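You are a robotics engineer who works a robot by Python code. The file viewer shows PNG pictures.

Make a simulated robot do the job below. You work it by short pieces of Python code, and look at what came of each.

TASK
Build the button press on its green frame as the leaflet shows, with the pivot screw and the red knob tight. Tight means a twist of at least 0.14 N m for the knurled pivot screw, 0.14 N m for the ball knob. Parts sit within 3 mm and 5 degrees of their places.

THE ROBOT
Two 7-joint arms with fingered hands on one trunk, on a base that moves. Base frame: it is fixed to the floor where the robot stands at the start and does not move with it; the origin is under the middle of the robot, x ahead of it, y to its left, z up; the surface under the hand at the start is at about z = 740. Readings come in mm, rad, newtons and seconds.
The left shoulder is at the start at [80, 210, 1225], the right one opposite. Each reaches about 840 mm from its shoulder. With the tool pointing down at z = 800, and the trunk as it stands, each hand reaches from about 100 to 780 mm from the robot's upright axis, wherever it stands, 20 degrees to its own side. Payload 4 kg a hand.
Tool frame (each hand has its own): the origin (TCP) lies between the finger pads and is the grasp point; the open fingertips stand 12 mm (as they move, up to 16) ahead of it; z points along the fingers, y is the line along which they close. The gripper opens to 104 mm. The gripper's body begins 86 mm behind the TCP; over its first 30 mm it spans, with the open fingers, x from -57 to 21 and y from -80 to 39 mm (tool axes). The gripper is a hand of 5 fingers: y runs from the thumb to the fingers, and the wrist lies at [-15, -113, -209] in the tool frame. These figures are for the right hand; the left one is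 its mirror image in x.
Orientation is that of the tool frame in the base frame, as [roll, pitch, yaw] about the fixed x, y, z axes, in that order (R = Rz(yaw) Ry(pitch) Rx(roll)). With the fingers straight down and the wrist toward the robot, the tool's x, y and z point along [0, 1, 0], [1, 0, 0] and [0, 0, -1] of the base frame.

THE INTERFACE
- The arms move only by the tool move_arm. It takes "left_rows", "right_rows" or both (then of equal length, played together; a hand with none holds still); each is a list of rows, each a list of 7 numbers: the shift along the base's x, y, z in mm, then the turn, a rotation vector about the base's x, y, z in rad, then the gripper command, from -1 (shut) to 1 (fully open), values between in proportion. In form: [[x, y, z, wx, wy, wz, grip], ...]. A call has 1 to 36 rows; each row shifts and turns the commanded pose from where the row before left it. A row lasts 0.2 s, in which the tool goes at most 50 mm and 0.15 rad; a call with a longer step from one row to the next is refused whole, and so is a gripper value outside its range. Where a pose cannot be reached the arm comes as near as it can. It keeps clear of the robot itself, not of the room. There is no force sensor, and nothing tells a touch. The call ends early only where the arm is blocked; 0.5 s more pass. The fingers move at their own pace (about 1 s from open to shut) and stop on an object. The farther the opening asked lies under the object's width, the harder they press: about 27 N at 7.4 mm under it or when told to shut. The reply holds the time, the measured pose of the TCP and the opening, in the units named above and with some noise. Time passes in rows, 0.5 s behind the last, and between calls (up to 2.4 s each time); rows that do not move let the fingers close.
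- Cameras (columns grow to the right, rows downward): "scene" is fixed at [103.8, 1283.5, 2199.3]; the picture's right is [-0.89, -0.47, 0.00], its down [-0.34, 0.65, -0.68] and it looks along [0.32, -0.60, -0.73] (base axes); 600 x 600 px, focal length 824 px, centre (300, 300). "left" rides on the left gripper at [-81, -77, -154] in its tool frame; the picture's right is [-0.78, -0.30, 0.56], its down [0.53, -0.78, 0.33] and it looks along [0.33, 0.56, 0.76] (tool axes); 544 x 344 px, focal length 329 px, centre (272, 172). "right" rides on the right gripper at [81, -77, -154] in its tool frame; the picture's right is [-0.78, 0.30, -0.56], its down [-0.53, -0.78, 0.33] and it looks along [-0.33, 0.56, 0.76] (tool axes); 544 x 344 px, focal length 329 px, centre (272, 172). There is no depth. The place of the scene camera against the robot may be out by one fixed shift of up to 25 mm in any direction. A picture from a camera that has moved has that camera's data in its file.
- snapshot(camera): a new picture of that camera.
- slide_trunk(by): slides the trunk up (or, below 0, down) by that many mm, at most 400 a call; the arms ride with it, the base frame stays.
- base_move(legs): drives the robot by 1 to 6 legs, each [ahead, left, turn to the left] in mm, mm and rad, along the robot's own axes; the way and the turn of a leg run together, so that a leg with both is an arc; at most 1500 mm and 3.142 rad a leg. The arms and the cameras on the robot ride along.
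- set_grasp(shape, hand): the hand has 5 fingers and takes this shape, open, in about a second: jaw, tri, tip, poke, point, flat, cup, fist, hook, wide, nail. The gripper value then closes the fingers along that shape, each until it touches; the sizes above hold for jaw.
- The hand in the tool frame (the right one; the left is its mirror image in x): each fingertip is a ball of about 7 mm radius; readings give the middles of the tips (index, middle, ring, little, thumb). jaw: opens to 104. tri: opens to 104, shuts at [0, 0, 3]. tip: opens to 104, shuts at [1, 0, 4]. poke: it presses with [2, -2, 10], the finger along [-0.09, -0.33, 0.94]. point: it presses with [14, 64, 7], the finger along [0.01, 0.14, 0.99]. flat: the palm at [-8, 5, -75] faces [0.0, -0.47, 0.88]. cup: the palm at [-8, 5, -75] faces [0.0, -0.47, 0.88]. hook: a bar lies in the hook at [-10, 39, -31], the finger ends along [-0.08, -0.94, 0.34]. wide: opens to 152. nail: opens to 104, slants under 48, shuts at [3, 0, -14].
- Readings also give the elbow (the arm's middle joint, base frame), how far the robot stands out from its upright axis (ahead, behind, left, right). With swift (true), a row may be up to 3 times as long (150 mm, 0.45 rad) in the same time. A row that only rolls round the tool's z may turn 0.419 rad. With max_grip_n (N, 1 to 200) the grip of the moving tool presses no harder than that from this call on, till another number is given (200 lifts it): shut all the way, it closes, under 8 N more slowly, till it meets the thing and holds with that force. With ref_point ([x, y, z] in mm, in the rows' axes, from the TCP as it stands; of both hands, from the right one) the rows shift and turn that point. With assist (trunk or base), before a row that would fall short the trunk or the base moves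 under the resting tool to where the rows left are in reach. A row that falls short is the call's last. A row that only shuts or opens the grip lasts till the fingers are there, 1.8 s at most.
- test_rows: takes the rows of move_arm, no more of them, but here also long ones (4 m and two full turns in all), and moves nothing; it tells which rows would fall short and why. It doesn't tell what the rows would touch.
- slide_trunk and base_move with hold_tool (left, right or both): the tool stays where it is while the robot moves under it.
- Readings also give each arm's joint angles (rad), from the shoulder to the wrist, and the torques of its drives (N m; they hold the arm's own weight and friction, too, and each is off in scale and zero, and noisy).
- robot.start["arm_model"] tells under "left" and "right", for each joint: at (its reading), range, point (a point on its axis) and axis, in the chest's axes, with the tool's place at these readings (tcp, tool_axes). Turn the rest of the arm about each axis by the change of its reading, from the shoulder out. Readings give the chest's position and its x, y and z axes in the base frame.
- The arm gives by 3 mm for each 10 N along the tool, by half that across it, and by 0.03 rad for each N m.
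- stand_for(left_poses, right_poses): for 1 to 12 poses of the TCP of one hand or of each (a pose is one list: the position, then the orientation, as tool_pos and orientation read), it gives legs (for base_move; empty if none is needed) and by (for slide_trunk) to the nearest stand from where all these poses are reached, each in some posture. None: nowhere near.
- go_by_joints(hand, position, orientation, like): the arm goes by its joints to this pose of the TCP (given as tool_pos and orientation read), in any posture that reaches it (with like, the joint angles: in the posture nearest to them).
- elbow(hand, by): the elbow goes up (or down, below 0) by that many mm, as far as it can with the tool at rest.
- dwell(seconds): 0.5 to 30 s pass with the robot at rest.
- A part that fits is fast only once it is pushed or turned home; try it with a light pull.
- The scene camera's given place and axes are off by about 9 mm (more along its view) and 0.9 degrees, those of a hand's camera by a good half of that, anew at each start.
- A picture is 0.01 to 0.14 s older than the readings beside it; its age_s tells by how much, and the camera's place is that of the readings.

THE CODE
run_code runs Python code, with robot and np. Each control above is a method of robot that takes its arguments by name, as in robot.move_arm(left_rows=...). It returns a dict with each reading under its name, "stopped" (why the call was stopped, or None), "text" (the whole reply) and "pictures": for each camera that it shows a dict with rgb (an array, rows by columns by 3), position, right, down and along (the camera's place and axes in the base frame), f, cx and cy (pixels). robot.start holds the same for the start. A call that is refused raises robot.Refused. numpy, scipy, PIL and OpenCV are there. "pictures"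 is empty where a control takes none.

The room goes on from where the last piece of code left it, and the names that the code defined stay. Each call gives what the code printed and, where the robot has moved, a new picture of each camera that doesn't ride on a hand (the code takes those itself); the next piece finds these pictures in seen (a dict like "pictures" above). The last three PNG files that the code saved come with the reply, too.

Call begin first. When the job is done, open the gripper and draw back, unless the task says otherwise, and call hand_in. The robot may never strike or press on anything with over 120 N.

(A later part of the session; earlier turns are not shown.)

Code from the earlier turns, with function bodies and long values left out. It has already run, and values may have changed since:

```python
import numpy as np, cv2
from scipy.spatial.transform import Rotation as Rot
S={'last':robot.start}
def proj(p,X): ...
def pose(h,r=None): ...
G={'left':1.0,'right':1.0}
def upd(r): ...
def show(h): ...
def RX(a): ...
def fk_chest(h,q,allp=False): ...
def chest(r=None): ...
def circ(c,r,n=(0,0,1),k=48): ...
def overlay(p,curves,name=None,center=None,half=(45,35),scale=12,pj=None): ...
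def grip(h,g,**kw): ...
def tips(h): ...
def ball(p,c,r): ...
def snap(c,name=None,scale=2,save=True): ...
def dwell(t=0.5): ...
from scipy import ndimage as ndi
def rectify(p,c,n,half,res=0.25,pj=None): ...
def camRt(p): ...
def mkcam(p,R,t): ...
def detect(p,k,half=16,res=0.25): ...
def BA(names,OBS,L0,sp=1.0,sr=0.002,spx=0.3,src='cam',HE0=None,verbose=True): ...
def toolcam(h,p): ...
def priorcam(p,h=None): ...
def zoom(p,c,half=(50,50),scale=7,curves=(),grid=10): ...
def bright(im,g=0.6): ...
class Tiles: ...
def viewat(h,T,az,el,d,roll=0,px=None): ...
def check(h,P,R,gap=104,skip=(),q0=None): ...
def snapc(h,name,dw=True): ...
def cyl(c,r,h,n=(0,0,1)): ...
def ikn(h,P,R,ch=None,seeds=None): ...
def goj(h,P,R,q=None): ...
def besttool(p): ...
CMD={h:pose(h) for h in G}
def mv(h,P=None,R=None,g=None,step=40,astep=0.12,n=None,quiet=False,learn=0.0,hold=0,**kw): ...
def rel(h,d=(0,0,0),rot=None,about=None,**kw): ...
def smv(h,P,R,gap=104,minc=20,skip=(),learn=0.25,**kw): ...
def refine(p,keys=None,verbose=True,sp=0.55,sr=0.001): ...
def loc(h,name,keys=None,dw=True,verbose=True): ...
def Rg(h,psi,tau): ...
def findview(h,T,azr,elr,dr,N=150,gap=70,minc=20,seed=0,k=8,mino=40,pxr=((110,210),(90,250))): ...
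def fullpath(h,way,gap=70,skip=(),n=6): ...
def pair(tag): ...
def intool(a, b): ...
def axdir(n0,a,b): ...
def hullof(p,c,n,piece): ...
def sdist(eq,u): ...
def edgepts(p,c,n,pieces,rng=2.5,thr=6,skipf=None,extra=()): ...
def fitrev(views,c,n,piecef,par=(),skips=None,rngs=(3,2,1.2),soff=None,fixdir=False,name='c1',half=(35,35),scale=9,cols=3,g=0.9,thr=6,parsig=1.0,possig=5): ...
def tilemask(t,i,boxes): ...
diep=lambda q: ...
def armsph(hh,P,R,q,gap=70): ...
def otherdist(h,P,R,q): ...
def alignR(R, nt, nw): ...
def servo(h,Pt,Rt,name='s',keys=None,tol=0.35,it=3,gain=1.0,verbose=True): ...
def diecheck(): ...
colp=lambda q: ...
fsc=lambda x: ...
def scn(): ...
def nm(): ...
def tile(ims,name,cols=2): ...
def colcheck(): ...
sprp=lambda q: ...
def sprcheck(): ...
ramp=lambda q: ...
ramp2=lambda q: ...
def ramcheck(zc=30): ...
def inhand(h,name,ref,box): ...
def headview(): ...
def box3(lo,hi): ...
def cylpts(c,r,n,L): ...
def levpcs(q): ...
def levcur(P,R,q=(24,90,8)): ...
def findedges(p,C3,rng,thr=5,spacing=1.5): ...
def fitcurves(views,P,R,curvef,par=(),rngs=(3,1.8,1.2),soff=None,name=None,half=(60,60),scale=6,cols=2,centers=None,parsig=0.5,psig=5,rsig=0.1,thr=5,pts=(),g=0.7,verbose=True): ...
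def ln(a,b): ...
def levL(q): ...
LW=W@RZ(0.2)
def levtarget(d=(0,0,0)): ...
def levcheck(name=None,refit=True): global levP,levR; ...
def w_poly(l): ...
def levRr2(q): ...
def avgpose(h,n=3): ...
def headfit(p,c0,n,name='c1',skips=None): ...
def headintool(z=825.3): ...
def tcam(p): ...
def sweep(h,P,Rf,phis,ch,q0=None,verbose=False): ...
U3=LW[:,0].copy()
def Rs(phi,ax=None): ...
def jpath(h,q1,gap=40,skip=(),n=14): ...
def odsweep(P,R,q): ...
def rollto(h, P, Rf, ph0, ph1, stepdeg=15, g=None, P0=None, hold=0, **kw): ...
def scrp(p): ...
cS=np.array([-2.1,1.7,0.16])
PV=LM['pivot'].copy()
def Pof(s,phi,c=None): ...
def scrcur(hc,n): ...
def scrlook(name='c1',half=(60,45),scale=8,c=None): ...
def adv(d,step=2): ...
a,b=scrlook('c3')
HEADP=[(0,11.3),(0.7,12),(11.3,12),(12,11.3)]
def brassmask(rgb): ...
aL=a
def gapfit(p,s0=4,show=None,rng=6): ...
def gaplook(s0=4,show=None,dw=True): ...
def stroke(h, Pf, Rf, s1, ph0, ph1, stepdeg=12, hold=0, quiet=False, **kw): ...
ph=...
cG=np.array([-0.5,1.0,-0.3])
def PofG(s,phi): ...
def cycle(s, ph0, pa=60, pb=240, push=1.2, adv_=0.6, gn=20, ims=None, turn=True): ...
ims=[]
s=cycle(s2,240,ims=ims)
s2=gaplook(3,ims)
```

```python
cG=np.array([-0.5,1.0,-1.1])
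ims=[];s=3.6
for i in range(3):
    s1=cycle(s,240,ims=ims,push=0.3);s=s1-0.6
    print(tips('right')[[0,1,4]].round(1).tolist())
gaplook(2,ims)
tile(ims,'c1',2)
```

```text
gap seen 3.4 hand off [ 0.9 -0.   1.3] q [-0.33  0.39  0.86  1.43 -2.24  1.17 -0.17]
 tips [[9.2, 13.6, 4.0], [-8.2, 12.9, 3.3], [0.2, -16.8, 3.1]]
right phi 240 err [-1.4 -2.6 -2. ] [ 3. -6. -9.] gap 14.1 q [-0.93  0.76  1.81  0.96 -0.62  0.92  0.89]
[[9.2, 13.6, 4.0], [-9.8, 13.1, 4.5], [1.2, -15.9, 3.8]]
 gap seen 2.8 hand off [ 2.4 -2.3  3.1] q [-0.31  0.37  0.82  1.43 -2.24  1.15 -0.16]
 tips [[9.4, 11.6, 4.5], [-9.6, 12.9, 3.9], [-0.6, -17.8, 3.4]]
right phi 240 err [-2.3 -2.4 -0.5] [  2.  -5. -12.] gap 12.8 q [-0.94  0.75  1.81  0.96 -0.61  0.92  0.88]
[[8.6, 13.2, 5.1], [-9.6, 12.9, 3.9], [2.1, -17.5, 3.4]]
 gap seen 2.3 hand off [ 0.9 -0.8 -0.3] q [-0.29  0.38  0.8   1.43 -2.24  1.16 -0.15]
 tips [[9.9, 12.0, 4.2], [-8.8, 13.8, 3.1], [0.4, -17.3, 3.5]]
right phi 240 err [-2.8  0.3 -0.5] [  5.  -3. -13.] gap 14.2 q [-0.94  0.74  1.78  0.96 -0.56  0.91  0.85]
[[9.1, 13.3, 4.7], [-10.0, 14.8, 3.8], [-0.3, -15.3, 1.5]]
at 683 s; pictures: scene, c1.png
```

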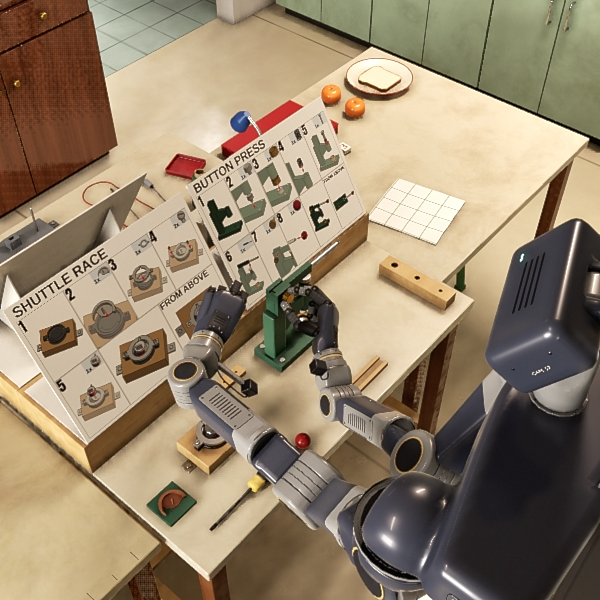

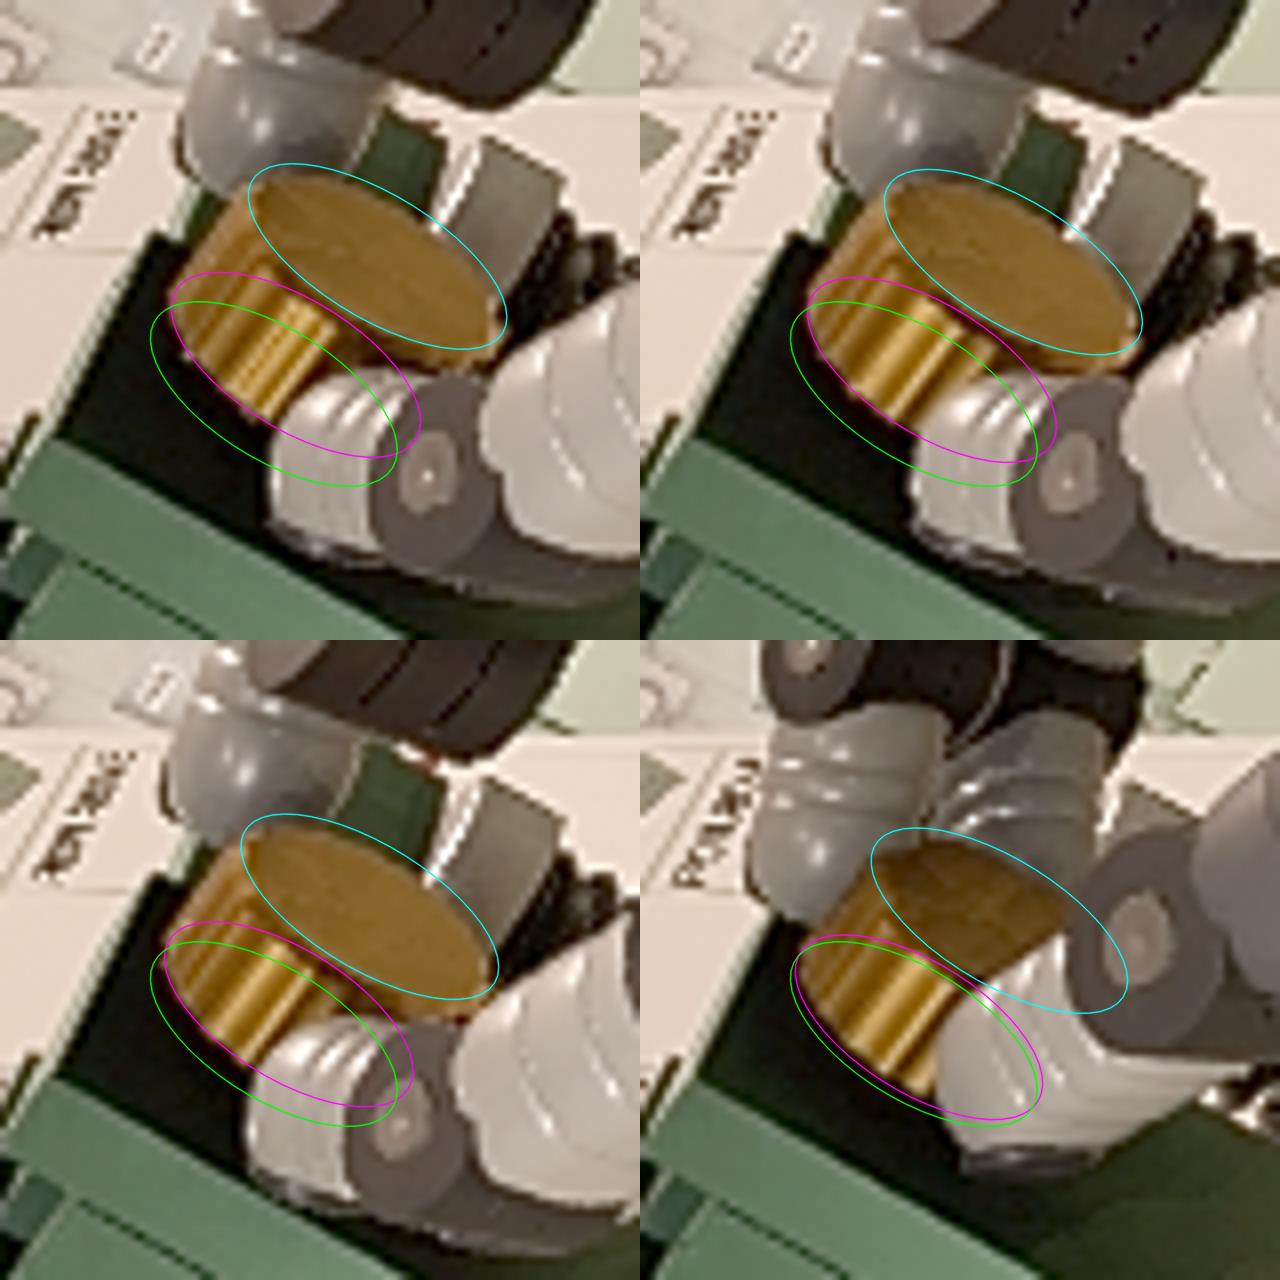

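```python
print([k for k in S['last'].keys()])
TK=[k for k in S['last'].keys() if k.startswith('right') and 'torque' in k][0]
def readings(h,n=3):
    T=[];Ps=[];Rr=[];Q=[]
    for i in range(n):
        dwell(0.5);T.append(S['last'][TK.replace('right',h)]);P,R=pose(h);Ps.append(P);Rr.append(R);Q.append(S['last'][h+'_joint angles'])
    return dict(t=np.mean(T,0),sd=np.std(T,0),P=np.mean(Ps,0),R=Rot.from_matrix(Rr).mean().as_matrix(),q=np.mean(Q,0))
def regrip(s,ph0,pa=60,gn=20,ims=None):
    P,R=CMD['right'];mv('right',Pof(s,ph0,cG),R,quiet=True)
    grip('right',-0.36)
    stroke('right',PofG,Rs,s+0.8,ph0,pa,stepdeg=15,quiet=True)
    s1=gaplook(s,ims)
    mv('right',PofG(s,pa),Rs(pa),quiet=True)
    d=readings('right',3);e=d['P']-CMD['right'][0];er=Rot.from_matrix(d['R']@CMD['right'][1].T).as_rotvec()
    print(' gap seen',s1,'free err',(LW.T@e).round(1),(LW.T@er*1000).round(0))
    CMD['right']=(CMD['right'][0]+0.7*e,Rot.from_rotvec(0.7*er).as_matrix()@CMD['right'][1]);mv('right',PofG(s,pa),Rs(pa),quiet=True)
    grip('right',-1,max_grip_n=gn);dwell(0.5);print(' tips',tips('right')[[0,1,4]].round(1).tolist());return s1
LOG=[]
def logstroke(h,Pf,Rf,s,phs,ax,ref=None,n=3):
    L=[]
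    for p0,p1 in zip(phs[:-1],phs[1:]):
        ok=stroke(h,Pf,Rf,s,p0,p1,stepdeg=8,quiet=True);d=readings(h,n);d['phi']=p1
        d['e']=LW.T@(d['P']-CMD[h][0]);d['er']=LW.T@Rot.from_matrix(d['R']@CMD[h][1].T).as_rotvec()*1000;L.append(d)
        print(p1,'e',d['e'].round(1),'er',d['er'].round(0),'tau',d['t'].round(2),'gap',S['last'][h+'_finger_gap'],tips(h)[[0,1,4],0].round(1))
        if not ok:break
    print('sd',np.mean([d['sd'] for d in L],0).round(3));LOG.append(L);return L
ims=[]
s1=regrip(1.7,240,ims=ims)
L0=logstroke('right',PofG,Rs,1.2,[60,90,120,150,180,210,240],U3)
print(gaplook(1,ims));tile(ims,'c1',2)
```

```text
['stopped', 'text', 'time', 'left_tool_pos', 'left_orientation', 'left_finger_gap', 'left_shape', 'left_fingertips', 'left_joint angles', 'left_joint torques', 'left_elbow', 'right_tool_pos', 'right_orientation', 'right_finger_gap', 'right_shape', 'right_fingertips', 'right_joint angles', 'right_joint torques', 'right_elbow', 'trunk travel left (down, up)', 'robot x, y, heading', 'stands out', 'chest position', 'chest axes', 'pictures']
 gap seen 1.7 free err [-0.4 -0.4 -1.7] [-2. -1.  8.]
 tips [[8.8, 14.4, 3.4], [-8.8, 12.8, 3.5], [-0.1, -17.2, 1.0]]
90 e [0.2 0.5 0.4] er [-1. -0.  1.] tau [-0.17  9.65 -1.67  6.17  1.25 -0.11  0.04] gap 15.8 [ 9.  -8.8 -0.5]
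120 e [0.1 0.2 0.5] er [ 0. -4.  3.] tau [-1.32  8.43 -2.4   4.87  0.54  0.72  0.18] gap 14.4 [ 8.4 -7.9 -0.9]
150 e [ 0.1 -1.   0.5] er [ 1. -7.  0.] tau [-1.39  9.07 -2.65  4.59  0.22  0.94  0.14] gap 14.4 [ 8.4 -7.9 -0.8]
180 e [ 0.2 -1.8  0.8] er [ 1. -7.  1.] tau [-2.89  9.73 -3.96  3.65 -0.73  1.58  0.26] gap 14.4 [ 8.4 -7.9 -0.8]
210 e [ 0.3 -2.2 -0.1] er [ 2. -2. -3.] tau [-2.74 10.74 -4.19  4.08 -0.87  1.38  0.11] gap 14.4 [ 8.4 -7.9  0.3]
240 e [-0.8 -2.8 -0.7] er [-1. -3. -9.] tau [-2.82 11.07 -5.14  3.5  -1.03  1.39  0.09] gap 14.6 [ 9.1 -8.5  0.9]
sd [0.195 0.1   0.145 0.171 0.024 0.019 0.018]
0.4
at 709 s; pictures: scene, c1.png
```

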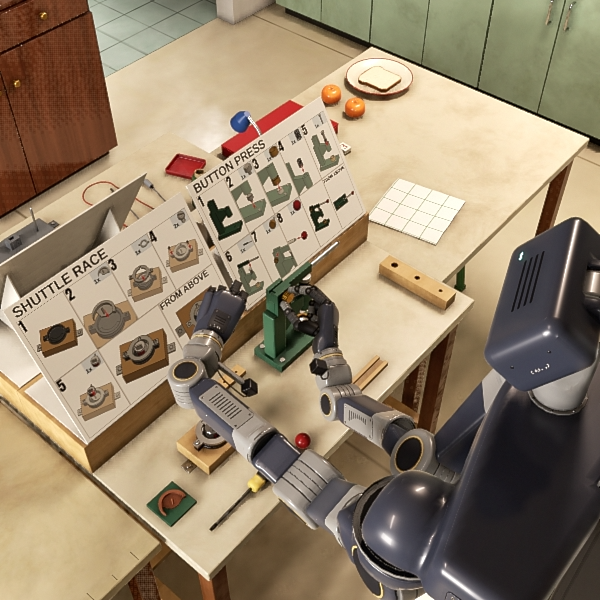

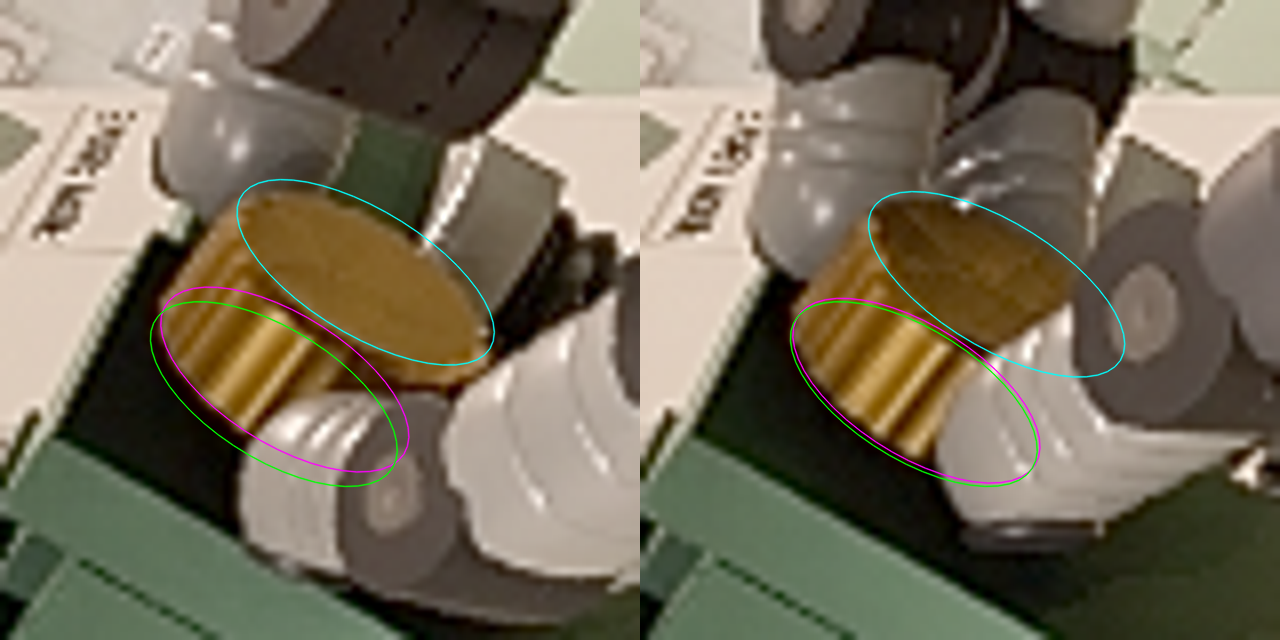

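```python
ims=[]
s1=regrip(1.1,240,ims=ims)
L1=logstroke('right',PofG,Rs,0.7,[60,90,120,150,180,210,240],U3)
for d0,d1 in zip(L0,L1):print(d1['phi'],(d1['t']-d0['t']).round(2),(d1['er']-d0['er']).round(0))
print(gaplook(1,ims));tile(ims,'c1',2)
```

```text
gap seen 1.1 free err [0.6 1.2 1.6] [2. 4. 4.]
 tips [[9.0, 14.4, 4.1], [-9.1, 15.1, 3.7], [-0.1, -15.7, 1.6]]
90 e [-0.8 -1.9 -1.4] er [-8.  1.  4.] tau [ 0.22 10.35 -1.43  7.07  1.67 -0.25 -0.02] gap 15.9 [ 9.  -9.1 -0.1]
120 e [-0.9 -1.9 -1.4] er [-9. -4.  2.] tau [ 0.92  9.78 -1.04  6.84  1.57  0.23 -0.02] gap 15.8 [ 9.  -9.1 -0.1]
150 e [-0.9 -1.1 -1.6] er [-3. -1.  2.] tau [ 1.03  9.5  -1.18  6.1   1.16  0.56 -0.02] gap 15.6 [ 9.  -9.1  0.5]
180 e [-0.6 -1.3  0.8] er [-6.  0. -1.] tau [ 0.46  8.87 -1.7   5.61  0.68  0.88 -0.03] gap 15.6 [ 9.  -9.1  0.5]
210 e [-0.7 -1.6  0.7] er [-4.  0.  3.] tau [ 0.08  7.61 -1.93  4.51  0.16  0.68 -0.04] gap 15.5 [ 9.  -9.1 -0.8]
240 e [-0.6 -1.1  1. ] er [-8. -1.  3.] tau [ 0.39  7.34 -1.6   3.98  0.23  0.23 -0.09] gap 14.7 [ 7.6 -7.6 11.7]
sd [0.105 0.244 0.187 0.265 0.029 0.094 0.031]
90 [ 0.39  0.7   0.25  0.9   0.42 -0.14 -0.07] [-7.  1.  3.]
120 [ 2.23  1.36  1.36  1.97  1.03 -0.49 -0.19] [-9.  1. -1.]
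150 [ 2.42  0.43  1.48  1.51  0.94 -0.38 -0.17] [-4.  6.  2.]
180 [ 3.35 -0.86  2.27  1.96  1.4  -0.7  -0.29] [-7.  8. -2.]
210 [ 2.82 -3.12  2.26  0.43  1.03 -0.69 -0.15] [-7.  3.  6.]
240 [ 3.21 -3.73  3.54  0.48  1.26 -1.17 -0.18] [-6.  1. 11.]
-0.3
at 736 s; pictures: scene, c1.png
```

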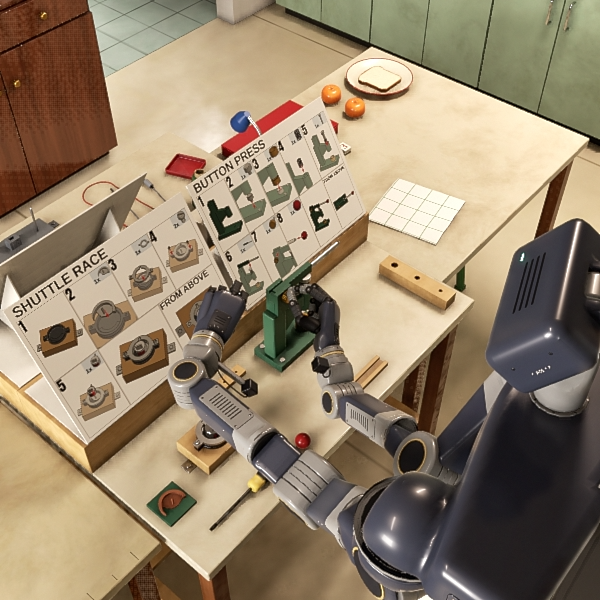

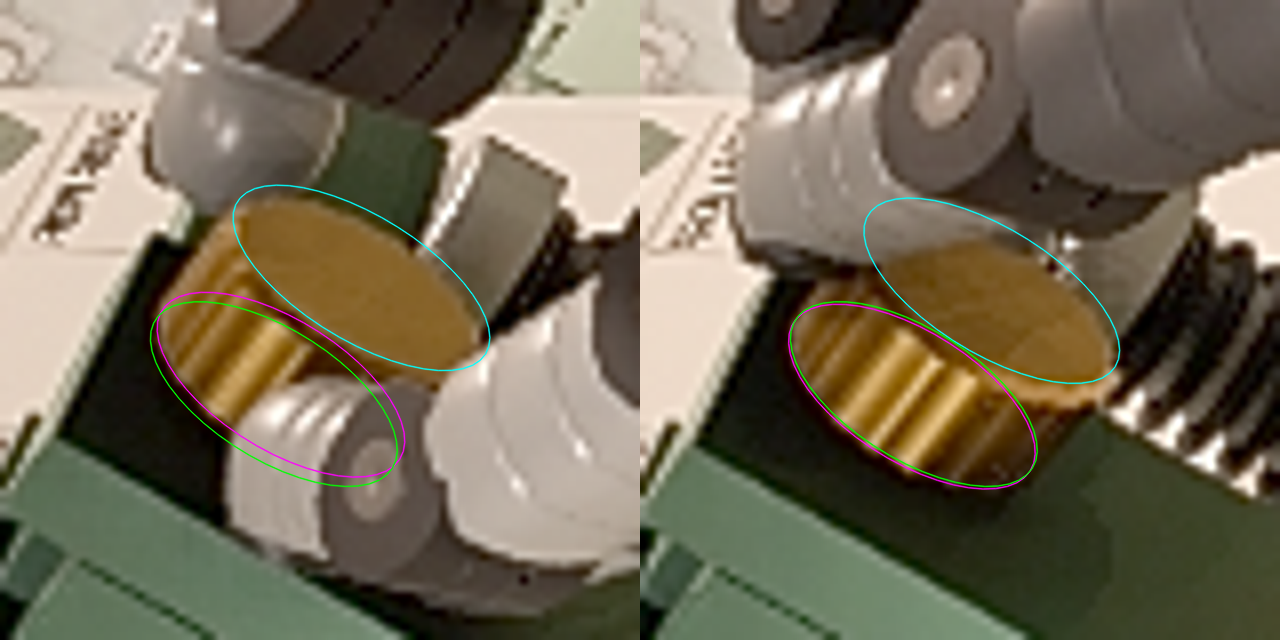

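```python
print(tips('right'));show('right')
b=snapc('right',nm(),False)
grip('right',-0.2);dwell(0.5);print(tips('right'))
mv('right',PofG(4,240),Rs(240))
ims=[];print(gaplook(1,ims))
b2=snapc('right',nm(),False)
ims+=[overlay(dict(p,rgb=bright(p['rgb'],0.65)),[],center=proj(p,PV-U3*8),half=(40,40),scale=8) for p in (b,b2)]
tile(ims,'c1',3)
```

```text
[[  7.4   9.5   2.6]
 [ -9.1  10.5   4. ]
 [-25.   -4.  -64.5]
 [-37.4  -6.1 -71. ]
 [ 12.1   1.7  -3.6]]
right pos [661.3, 287.2, 977.2] ori [1.549, -1.045, 1.378] gap 11.0 q [-0.942, 0.719, 1.738, 0.979, -0.536, 0.89, 0.853] t 735.7
[[  8.7  26.9   4.2]
 [ -8.5  28.2   4. ]
 [-25.5  -6.2 -54.7]
 [-35.6  -6.7 -62.5]
 [ -0.7 -29.4   3.9]]
right [582.2 424.  972.1] err [-1.6 -1.4 -0.2] [-5.  1.  2.] gap 43.3 q [-0.96  0.71  1.75  0.99 -0.53  0.89  0.85]
0.7
at 739 s; pictures: scene, c1.png
```

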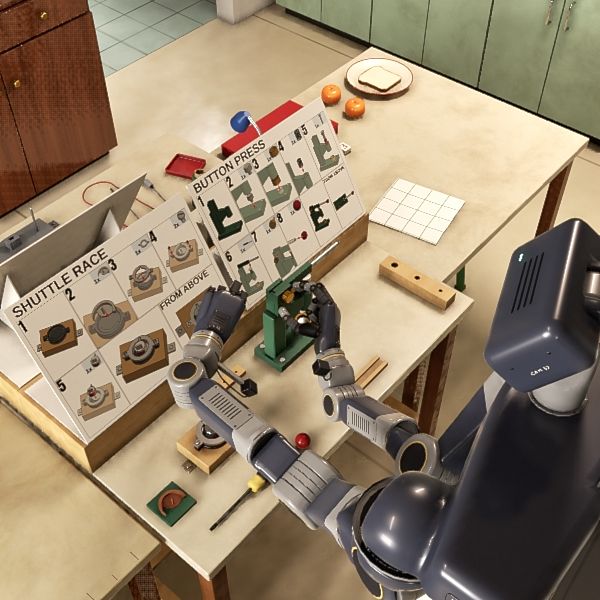

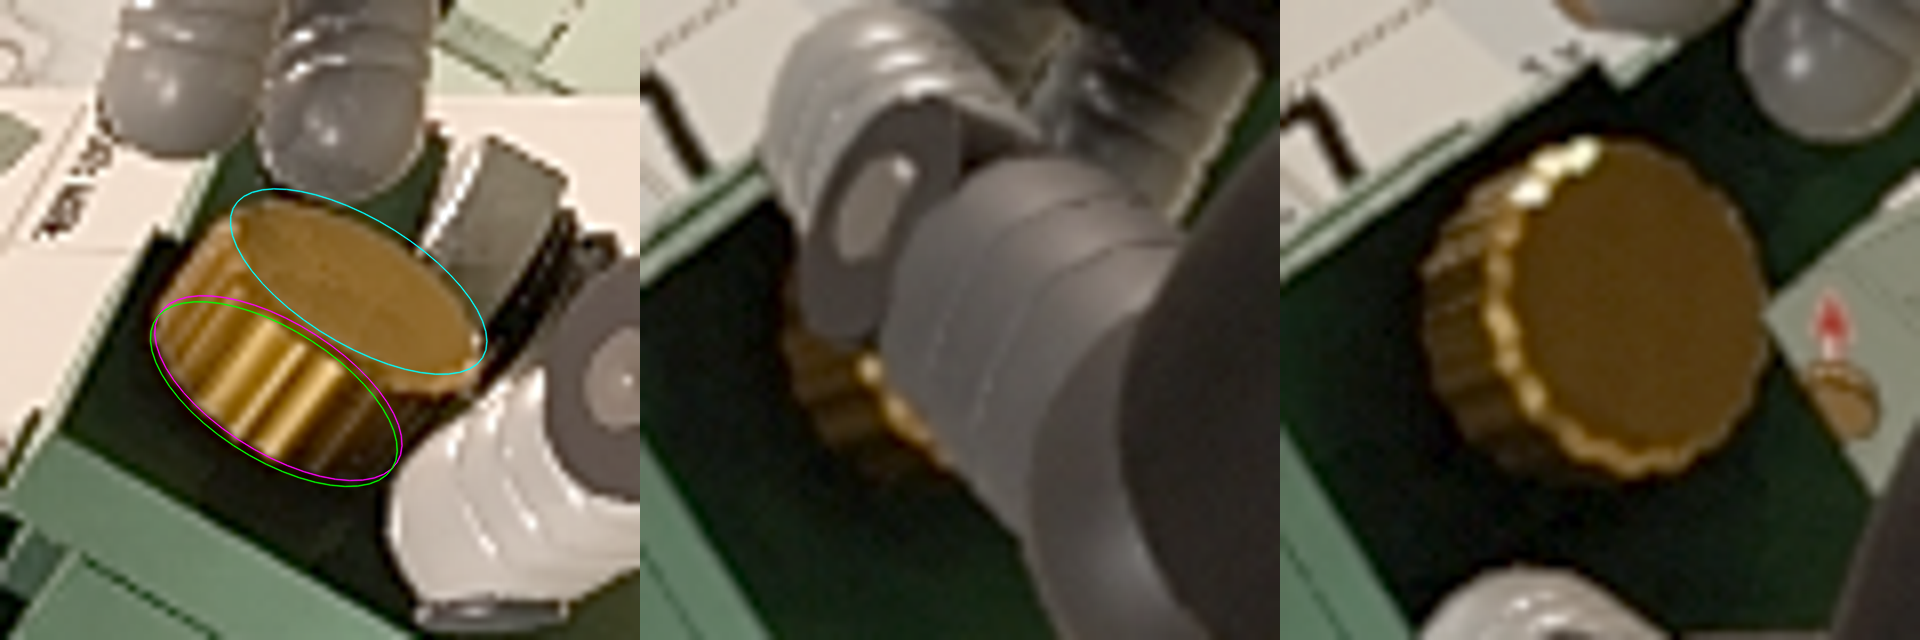

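```python
def jac(h,q,X):
    c,A=chest();P,R,pts,ax=fk_chest(h,q,True);pts=pts@A.T+c;ax=np.array(ax)@A.T
    return np.array([np.r_[np.cross(ax[i],(X-pts[i])/1000),ax[i]] for i in range(7)])   # 7x6: tau = J @ [F,M]
SDT=np.array([0.5,0.5,0.4,0.4,0.08,0.08,0.03])
def wrench(h,q,dt,X,Rax=None):
    Rax=LW if Rax is None else Rax
    J=jac(h,q,X)@np.block([[Rax,np.zeros((3,3))],[np.zeros((3,3)),Rax]])
    pri=np.array([20,20,20,1,0.12,0.12]);A_=np.r_[J/SDT[:,None],np.diag(1/pri)];b_=np.r_[dt/SDT,np.zeros(6)]
    x=np.linalg.lstsq(A_,b_,rcond=None)[0];C=np.linalg.inv(A_.T@A_);return x,np.sqrt(np.diag(C)),dt-J@x
for d0,d1 in zip(L0,L1):
    x,sd,r=wrench('right',d1['q'],d1['t']-d0['t'],PV-U3*8);print(d1['phi'],x.round(2),'sdM %.3f'%sd[3],r.round(2),(d1['q']-d0['q']).round(2))
```

```text
90 [-0.3  -0.9   1.84  0.02 -0.01 -0.01] sdM 0.069 [-0.12 -0.16 -0.03  0.04  0.01 -0.01 -0.  ] [ 0.02 -0.01 -0.03  0.    0.01 -0.01 -0.  ]
120 [ 0.18 -4.1   3.14  0.02  0.01  0.  ] sdM 0.069 [-0.07 -0.04 -0.01  0.13 -0.   -0.    0.  ] [ 0.02 -0.01 -0.04 -0.    0.01 -0.   -0.  ]
150 [ 0.18 -4.27  1.56  0.01  0.01  0.01] sdM 0.068 [ 0.03  0.05  0.08  0.1  -0.01  0.    0.  ] [-0.   -0.   -0.    0.    0.   -0.01  0.  ]
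180 [ 1.   -6.83  0.24  0.    0.01 -0.02] sdM 0.067 [-0.5  -0.19 -0.07  0.24  0.02 -0.01 -0.  ] [-0.   -0.01 -0.01  0.01  0.01 -0.01 -0.  ]
210 [-2.2  -4.79 -3.29  0.07  0.    0.03] sdM 0.066 [ 0.12 -0.38 -0.38  0.12  0.   -0.01  0.  ] [-0.   -0.01 -0.01  0.01  0.   -0.01  0.  ]
240 [-0.48 -6.25 -5.69  0.15  0.01  0.03] sdM 0.066 [-0.29 -0.43 -0.25  0.34  0.   -0.02  0.  ] [-0.01 -0.02 -0.03  0.02  0.03 -0.02 -0.  ]
at 739 s; pictures: none, as the robot has not moved
```

```python
cT=np.array([-0.2,0.7,-1.5])
def Rt_(phi):return Rs(phi)@RX(-3)
def PofT(s,phi):return PV-U3*(12+s)-Rt_(phi)@cT
def recal(h,P,R,n=3,k=0.8):
    mv(h,P,R,quiet=True);d=readings(h,n);e=d['P']-CMD[h][0];er=Rot.from_matrix(d['R']@CMD[h][1].T).as_rotvec()
    print(' free err',(LW.T@e).round(1),(LW.T@er*1000).round(0))
    CMD[h]=(CMD[h][0]+k*e,Rot.from_rotvec(k*er).as_matrix()@CMD[h][1])
grip('right',-0.34)
stroke('right',PofG,Rs,4,240,140,stepdeg=15)
mv('right',PofT(3,140),Rt_(140));stroke('right',PofT,Rt_,3,140,155,stepdeg=8)
recal('right',PofT(3,155),Rt_(155),4)
PH=list(range(155,206,5))
B0=logstroke('right',PofT,Rt_,3,PH,U3,n=3)
```

```text
right phi 140 err [-2.  -1.4 -1.2] [-11.   2.  -3.] gap 32.5 q [-0.36  0.45  1.16  0.93 -1.35  1.32  0.12]
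right [584.2 422.9 969.7] err [-1.1 -1.1 -2.1] [-5. -2. -0.] gap 32.5 q [-0.27  0.49  1.12  0.84 -1.38  1.42  0.09]
right phi 155 err [-1.2 -0.8 -0.3] [-9. -0.  1.] gap 32.5 q [-0.32  0.5   1.18  0.76 -1.23  1.42  0.17]
 free err [-0.2 -1.6 -2.1] [-11.   1.   0.]
160 e [-0.6 -0.   0. ] er [ 0. -4.  0.] tau [ 0.12 10.36 -1.77  5.32  0.66  0.77 -0.  ] gap 36.1 [ 9.  -8.7  0. ]
165 e [-1.8 -2.6  0.1] er [-1.  2.  2.] tau [-0.13 10.03 -1.89  5.24  0.62  0.77  0.01] gap 36.0 [ 9.  -8.7  0. ]
170 e [-1.6 -2.   0.1] er [ 6. -1.  1.] tau [-0.01  9.97 -1.97  5.24  0.52  0.82  0.  ] gap 36.0 [ 9.  -8.7  0. ]
175 e [-1.3  0.9  1.1] er [-2. -2. -1.] tau [-0.13  9.8  -1.94  5.05  0.48  0.86  0.03] gap 36.0 [ 9.  -8.7  0. ]
180 e [-0.7 -0.9  0.2] er [ 3. -3.  0.] tau [-0.03 10.03 -2.08  5.12  0.39  0.89 -0.01] gap 36.0 [ 9.  -8.7  0. ]
185 e [-0.8  1.1  0.3] er [3. 1. 1.] tau [-0.01  9.91 -1.99  4.81  0.31  0.89 -0.06] gap 36.0 [ 9.  -8.7  0. ]
190 e [-0.6  1.  -0. ] er [ 4. -1.  1.] tau [-0.01 10.04 -2.48  4.66  0.22  0.93  0.01] gap 36.0 [ 9.  -8.7  0. ]
195 e [-0.8  1.1  0.2] er [ 1.  2. -1.] tau [-0.25  9.98 -2.5   4.76  0.16  0.97 -0.01] gap 36.0 [ 9.  -8.7  0. ]
200 e [-1.6  0.6  0.8] er [ 2. -4.  1.] tau [ 0.11 10.03 -2.42  4.89  0.07  1.02 -0.03] gap 36.0 [ 9.  -8.7  0. ]
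205 e [-1.4  0.4 -0.1] er [ 2. -1.  1.] tau [-0.14  9.87 -2.72  4.86 -0.01  0.98 -0.01] gap 36.0 [ 9.  -8.7  0. ]
sd [0.137 0.158 0.161 0.144 0.018 0.026 0.024]
at 766 s; pictures: scene
```

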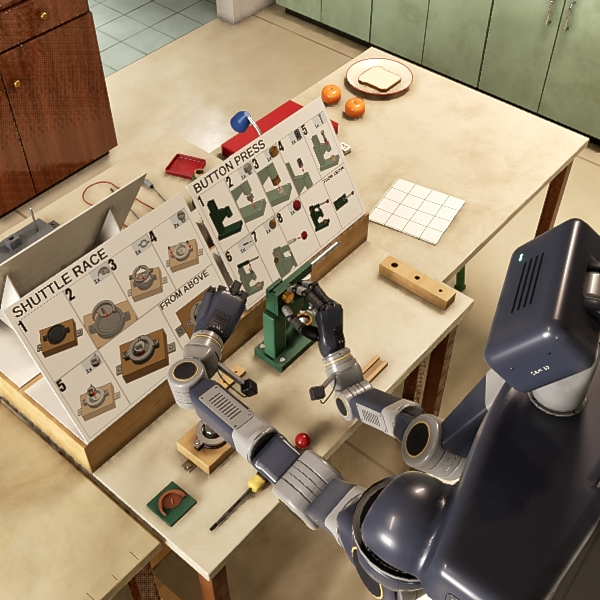

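```python
def mkbase(B):
    ph=np.array([d['phi'] for d in B],float);T=np.array([d['t'] for d in B]);m=ph.mean()
    co=np.polyfit(ph-m,T,2 if len(B)>7 else 1);return lambda p:np.polyval(co,p-m)
base0=mkbase(B0)
stroke('right',PofT,Rt_,3,205,145,stepdeg=12,quiet=True);stroke('right',PofT,Rt_,1.5,145,155,stepdeg=8,quiet=True)
mv('right',PofT(0,155),Rt_(155),quiet=True)
def centre(h,P,R,it=3,tol=0.5):
    for i in range(it):
        d=readings(h,3);e=P-d['P'];print('  off',(LW.T@e).round(1))
        if np.abs(LW.T@e).max()<tol:break
        if i<it-1:mv(h,CMD[h][0]+0.8*e,None,quiet=True)
    return d
d=centre('right',PofT(0,155),Rt_(155));print(wrench('right',d['q'],d['t']-base0(155),PV-U3*8)[0].round(2))
def tiplook(name='c1'):
    a,b=pair(nm());Pt,Rt=besttool(b);t=tips('right')[[0,1,4]]@Rt.T+Pt;print('tips rel pivot',((t-PV)@LW).round(1).tolist())
    ims=[overlay(dict(p,rgb=bright(p['rgb'],0.65)),cyl(PV-U3*12,12,12,-U3)+[ball(p,x,7) for x in t],center=proj(p,PV-U3*8),half=(55,50),scale=8) for p in (a,b)];tile(ims,name)
tiplook('c1')
grip('right',-1,max_grip_n=10);grip('right',-1,max_grip_n=27);d=readings('right',3);print(tips('right')[[0,1,4]],wrench('right',d['q'],d['t']-base0(155),PV-U3*8)[0].round(2))
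tiplook('c2')
```

```text
off [ 3.5 -0.5 -1. ]
  off [ 2.7  1.3 -0.5]
  off [ 2.3  0.1 -0.8]
[16.34 -0.31 -1.1   0.   -0.03 -0.04]
tips rel pivot [[-9.9, 19.0, 18.3], [-10.3, 2.9, 25.6], [-8.7, -9.4, -23.2]]
[[ 10.   16.5   4. ]
 [ -9.2  18.    4.4]
 [ -0.4 -12.6   3.5]] [15.83  2.39  7.01 -0.02 -0.03 -0.03]
tips rel pivot [[-10.4, 13.2, 5.6], [-10.1, -3.6, 15.0], [-9.8, -8.4, -16.5]]
at 781 s; pictures: scene, c1.png, c2.png
```

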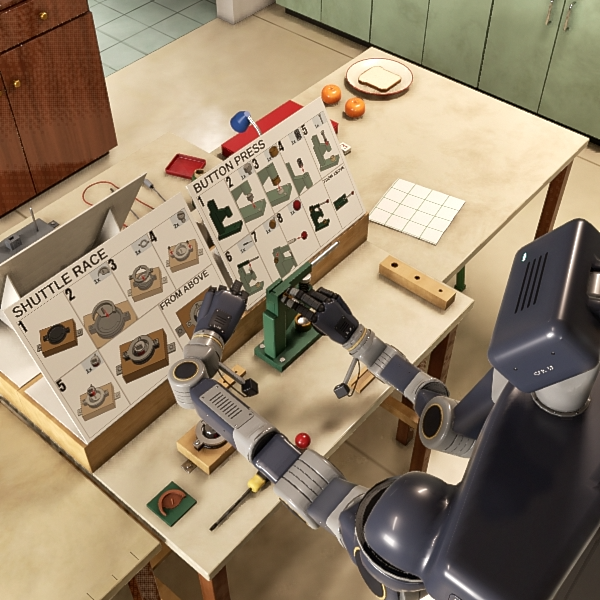

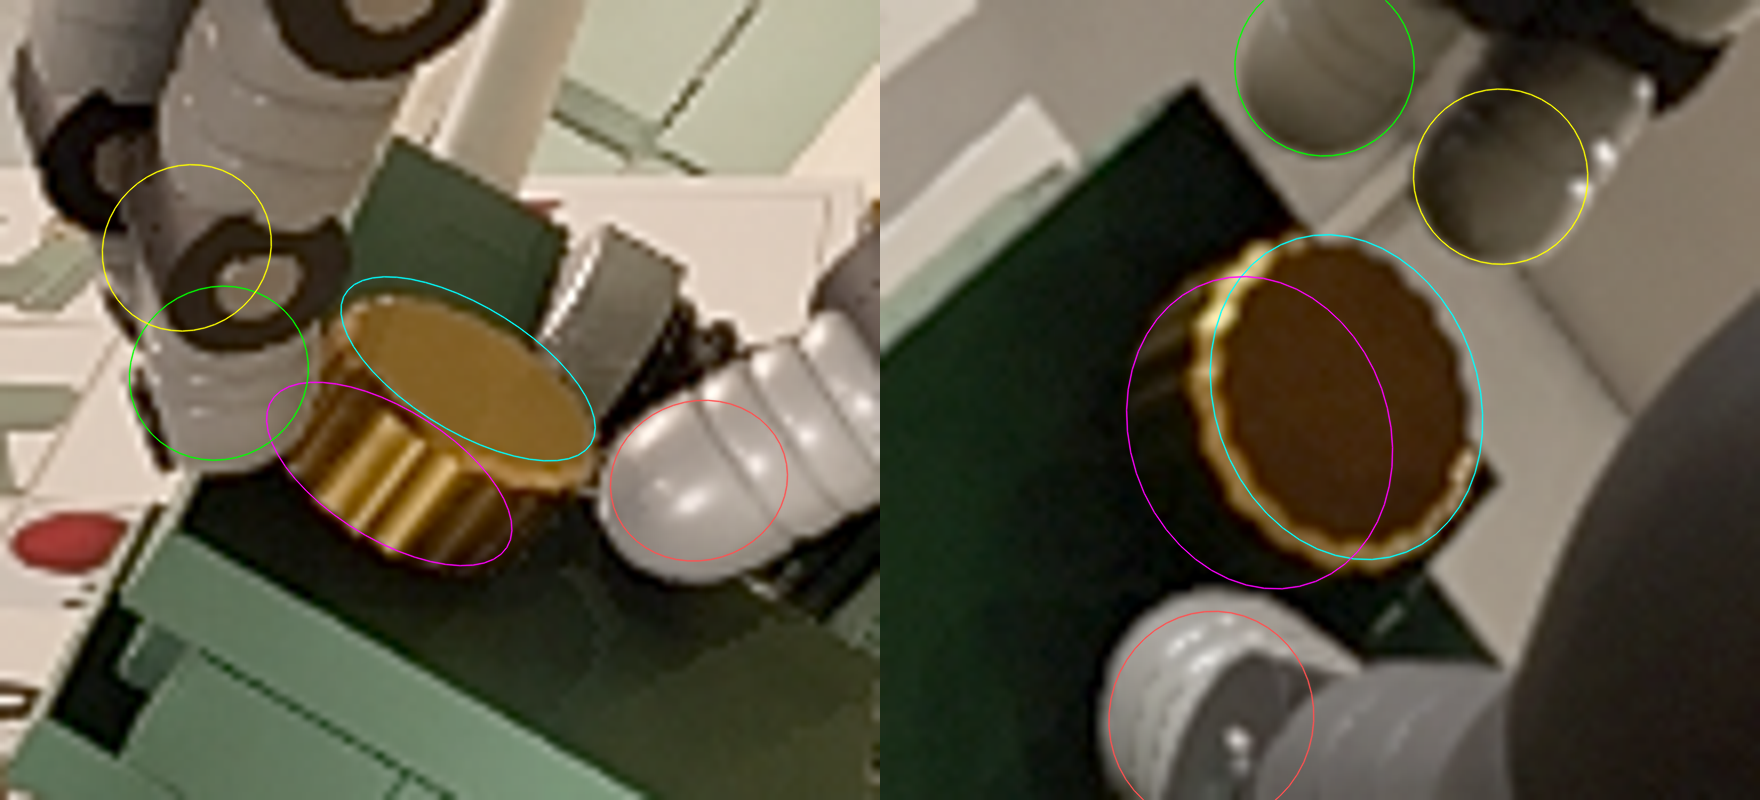

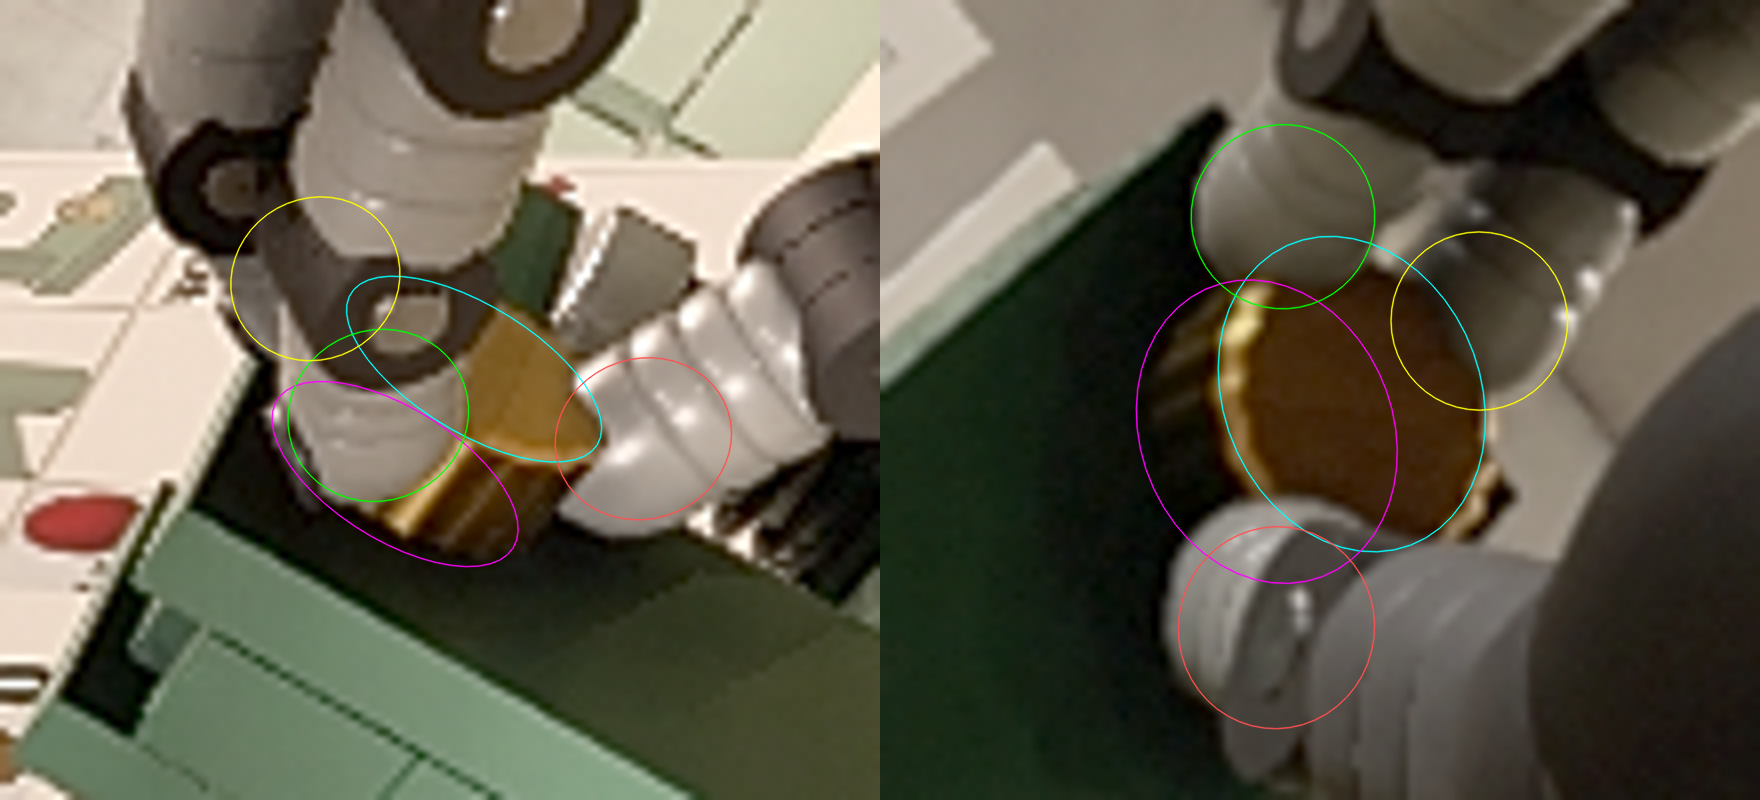

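```python
XW=PV-U3*8
def wr(h,basef,ph,X,n=3,Rax=None):
    d=readings(h,n);x,sd,r=wrench(h,d['q'],d['t']-basef(ph),X,Rax);d['w']=x;return d
def nullforce(h,basef,ph,X,want=(3,0,0),it=3,Rax=None,tol=1.8):
    A=LW if Rax is None else Rax
    for i in range(it):
        d=wr(h,basef,ph,X,3,Rax);f=d['w'][:3]-want;print('  F,M',d['w'].round(2),'tips',tips(h)[[0,1,4]].round(1).tolist())
        if np.abs(f).max()<tol or i==it-1:break
        mv(h,CMD[h][0]-A@(f*[0.28,0.22,0.22]),None,quiet=True)
    return d
d=nullforce('right',base0,155,XW,it=4)
off=CMD['right'][0]-PofT(0,155);print('cmd offset',(LW.T@off).round(1))
tiplook('c1')
```

```text
F,M [15.63  2.25  6.94 -0.   -0.02 -0.02] tips [[10.0, 16.5, 4.0], [-9.2, 18.0, 4.4], [-0.4, -12.6, 3.5]]
  F,M [ 6.91  2.07  5.44 -0.03 -0.02 -0.03] tips [[10.0, 16.5, 4.0], [-9.2, 18.0, 4.4], [-0.4, -12.6, 3.5]]
  F,M [ 3.13  2.33  3.67 -0.02 -0.02 -0.03] tips [[10.0, 16.5, 4.0], [-9.0, 18.5, 3.7], [-1.1, -11.1, 3.6]]
  F,M [ 4.28  1.95  1.79 -0.01 -0.02 -0.02] tips [[10.0, 16.5, 4.0], [-9.0, 18.5, 3.7], [-1.1, -11.1, 3.6]]
cmd offset [ 0.3 -0.9 -4.7]
tips rel pivot [[-9.7, 14.5, 6.7], [-10.2, -1.9, 16.5], [-8.8, -7.1, -13.7]]
at 789 s; pictures: scene, c1.png
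```

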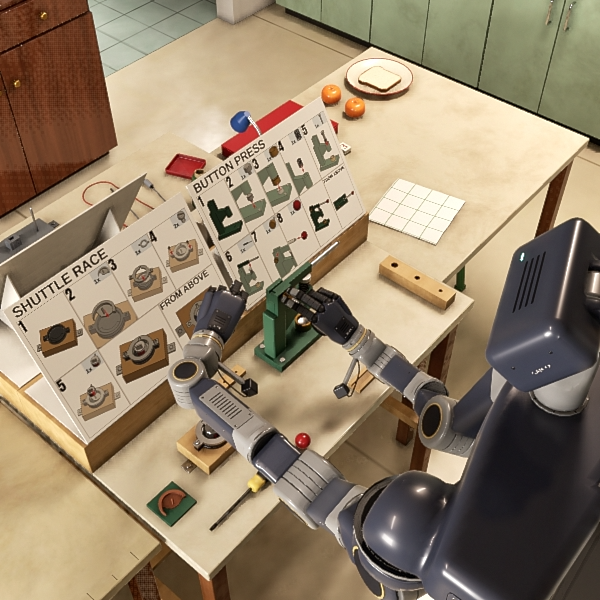

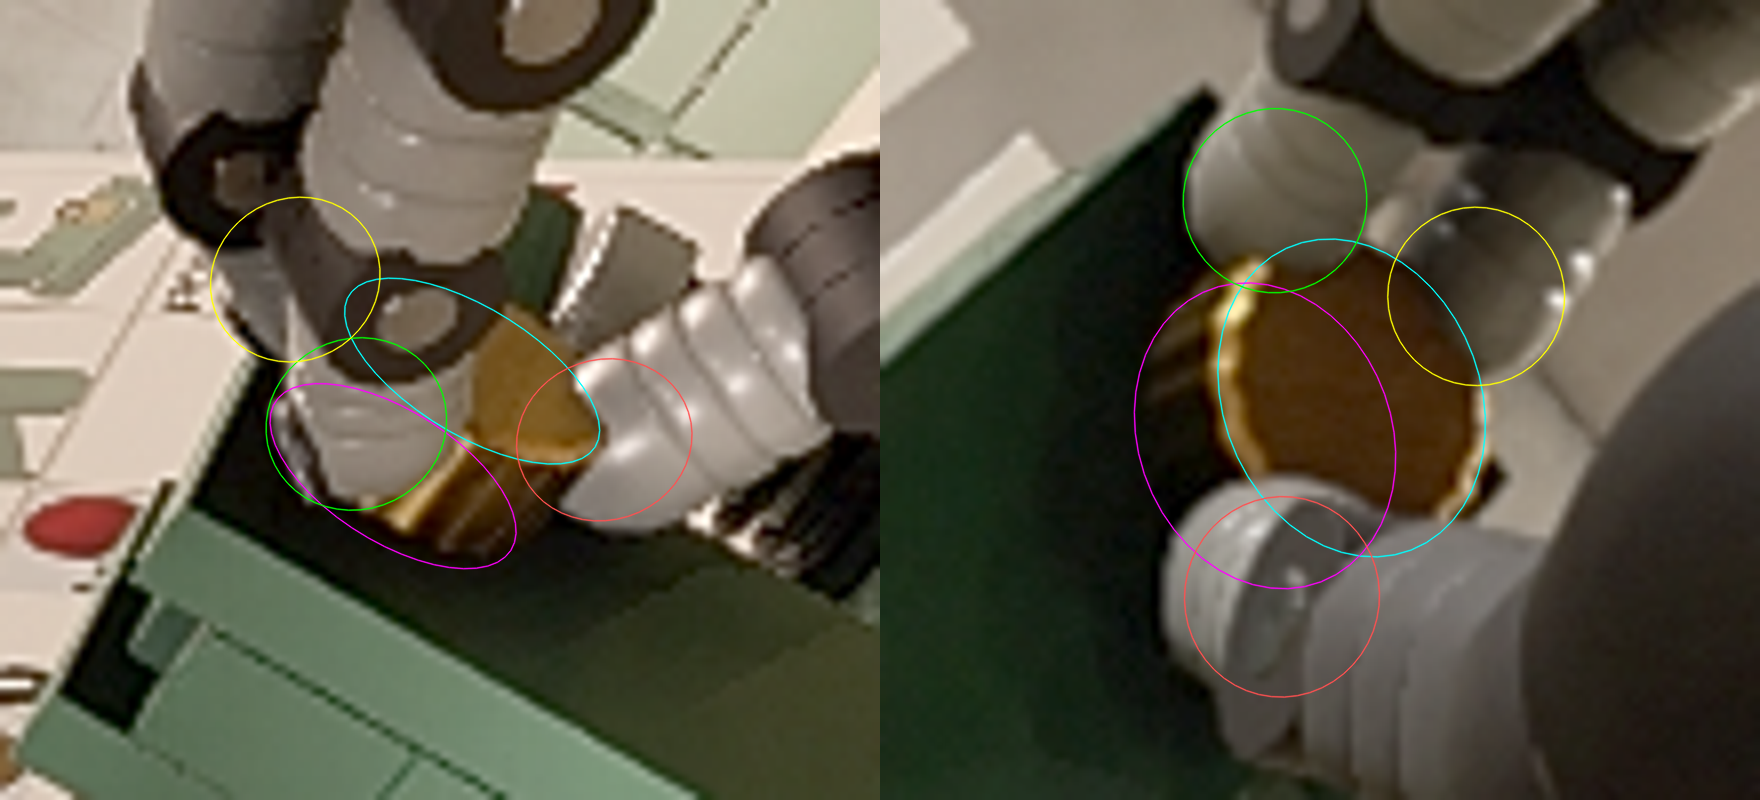

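```python
grip('right',-0.34)
cT=np.array([-0.2,1.0,0.2])   # head "top" taken 12 mm off the face
def Rt_(phi):return Rs(phi)@RX(1.0)
mv('right',PofT(3,155),Rt_(155),quiet=True);stroke('right',PofT,Rt_,3,155,145,quiet=True);stroke('right',PofT,Rt_,3,145,155,stepdeg=8,quiet=True)
recal('right',PofT(3,155),Rt_(155),4)
B0=logstroke('right',PofT,Rt_,3,[155,160,170,180,190,200,210,220,230],U3,n=3);base0=mkbase(B0)
stroke('right',PofT,Rt_,3,230,150,stepdeg=12,quiet=True);stroke('right',PofT,Rt_,2,150,160,stepdeg=8,quiet=True)
d=centre('right',PofT(2,160),Rt_(160))
off=CMD['right'][0]-PofT(2,160);print('cmd off',(LW.T@off).round(1))
mv('right',PofT(-0.4,160)+off,None,quiet=True);d=wr('right',base0,160,XW);print(d['w'].round(2),(LW.T@(d['P']-PofT(0,160))).round(1))
grip('right',-1,max_grip_n=10);grip('right',-1,max_grip_n=27);d=wr('right',base0,160,XW);print(d['w'].round(2),(LW.T@(d['P']-PofT(0,160))).round(1),tips('right')[[0,1,4]].round(1).tolist())
tiplook('c1')
```

```text
free err [0.7 0.3 1.2] [-1. -1. -2.]
160 e [-2.4  0.1 -1.4] er [ 4. -4. -4.] tau [-0.12  8.87 -1.91  5.66  0.71  0.8   0.04] gap 33.0 [ 8.5 -9.1 -0.6]
170 e [-1.7 -0.9 -0.1] er [2. 6. 1.] tau [ 0.01  9.04 -1.88  5.58  0.54  0.83  0.  ] gap 33.0 [ 8.5 -9.1 -0.6]
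180 e [-1.9  0.9 -1.5] er [ 2. -1. -1.] tau [-0.03  9.02 -2.17  5.68  0.42  0.91  0.  ] gap 33.0 [ 8.5 -9.1 -0.6]
190 e [-1.4  1.1 -0.4] er [2. 2. 2.] tau [-0.12  9.03 -2.22  5.53  0.28  1.    0.01] gap 33.0 [ 8.5 -9.1 -0.6]
200 e [-2.2  1.6  0.8] er [4. 4. 2.] tau [ 0.03  8.82 -2.73  5.37  0.15  1.02 -0.02] gap 33.0 [ 8.5 -9.1 -0.6]
210 e [0.  0.9 0.1] er [2. 1. 4.] tau [ 0.02  9.04 -2.62  5.49  0.02  1.08 -0.08] gap 33.0 [ 8.5 -9.1 -0.6]
220 e [-0.5  0.8 -0.1] er [6. 4. 3.] tau [-0.11  8.89 -3.22  5.3  -0.07  1.11 -0.05] gap 33.0 [ 8.5 -9.1 -0.6]
230 e [-1.7  0.1  1.4] er [0. 0. 3.] tau [-0.1   8.81 -3.24  5.3  -0.18  1.16 -0.05] gap 33.0 [ 8.5 -9.1 -0.6]
sd [0.113 0.175 0.108 0.113 0.024 0.021 0.018]
  off [ 2.1 -0.9  1. ]
  off [ 1.4  0.4 -0.2]
  off [ 0.2 -0.  -1.2]
cmd off [ 2.7 -0.4  0.6]
[ 2.54 -0.12  0.57 -0.02 -0.01  0.01] [ 0.2 -0.5 -0.1]
[2.36 0.96 1.5  0.01 0.   0.01] [-0.2 -1.3  0.8] [[8.0, 14.7, 2.5], [-9.4, 17.5, 5.1], [-0.3, -16.6, 3.1]]
tips rel pivot [[-10.1, 11.2, 11.1], [-7.4, -4.2, 19.5], [-9.9, -7.1, -15.6]]
at 827 s; pictures: scene, c1.png
```

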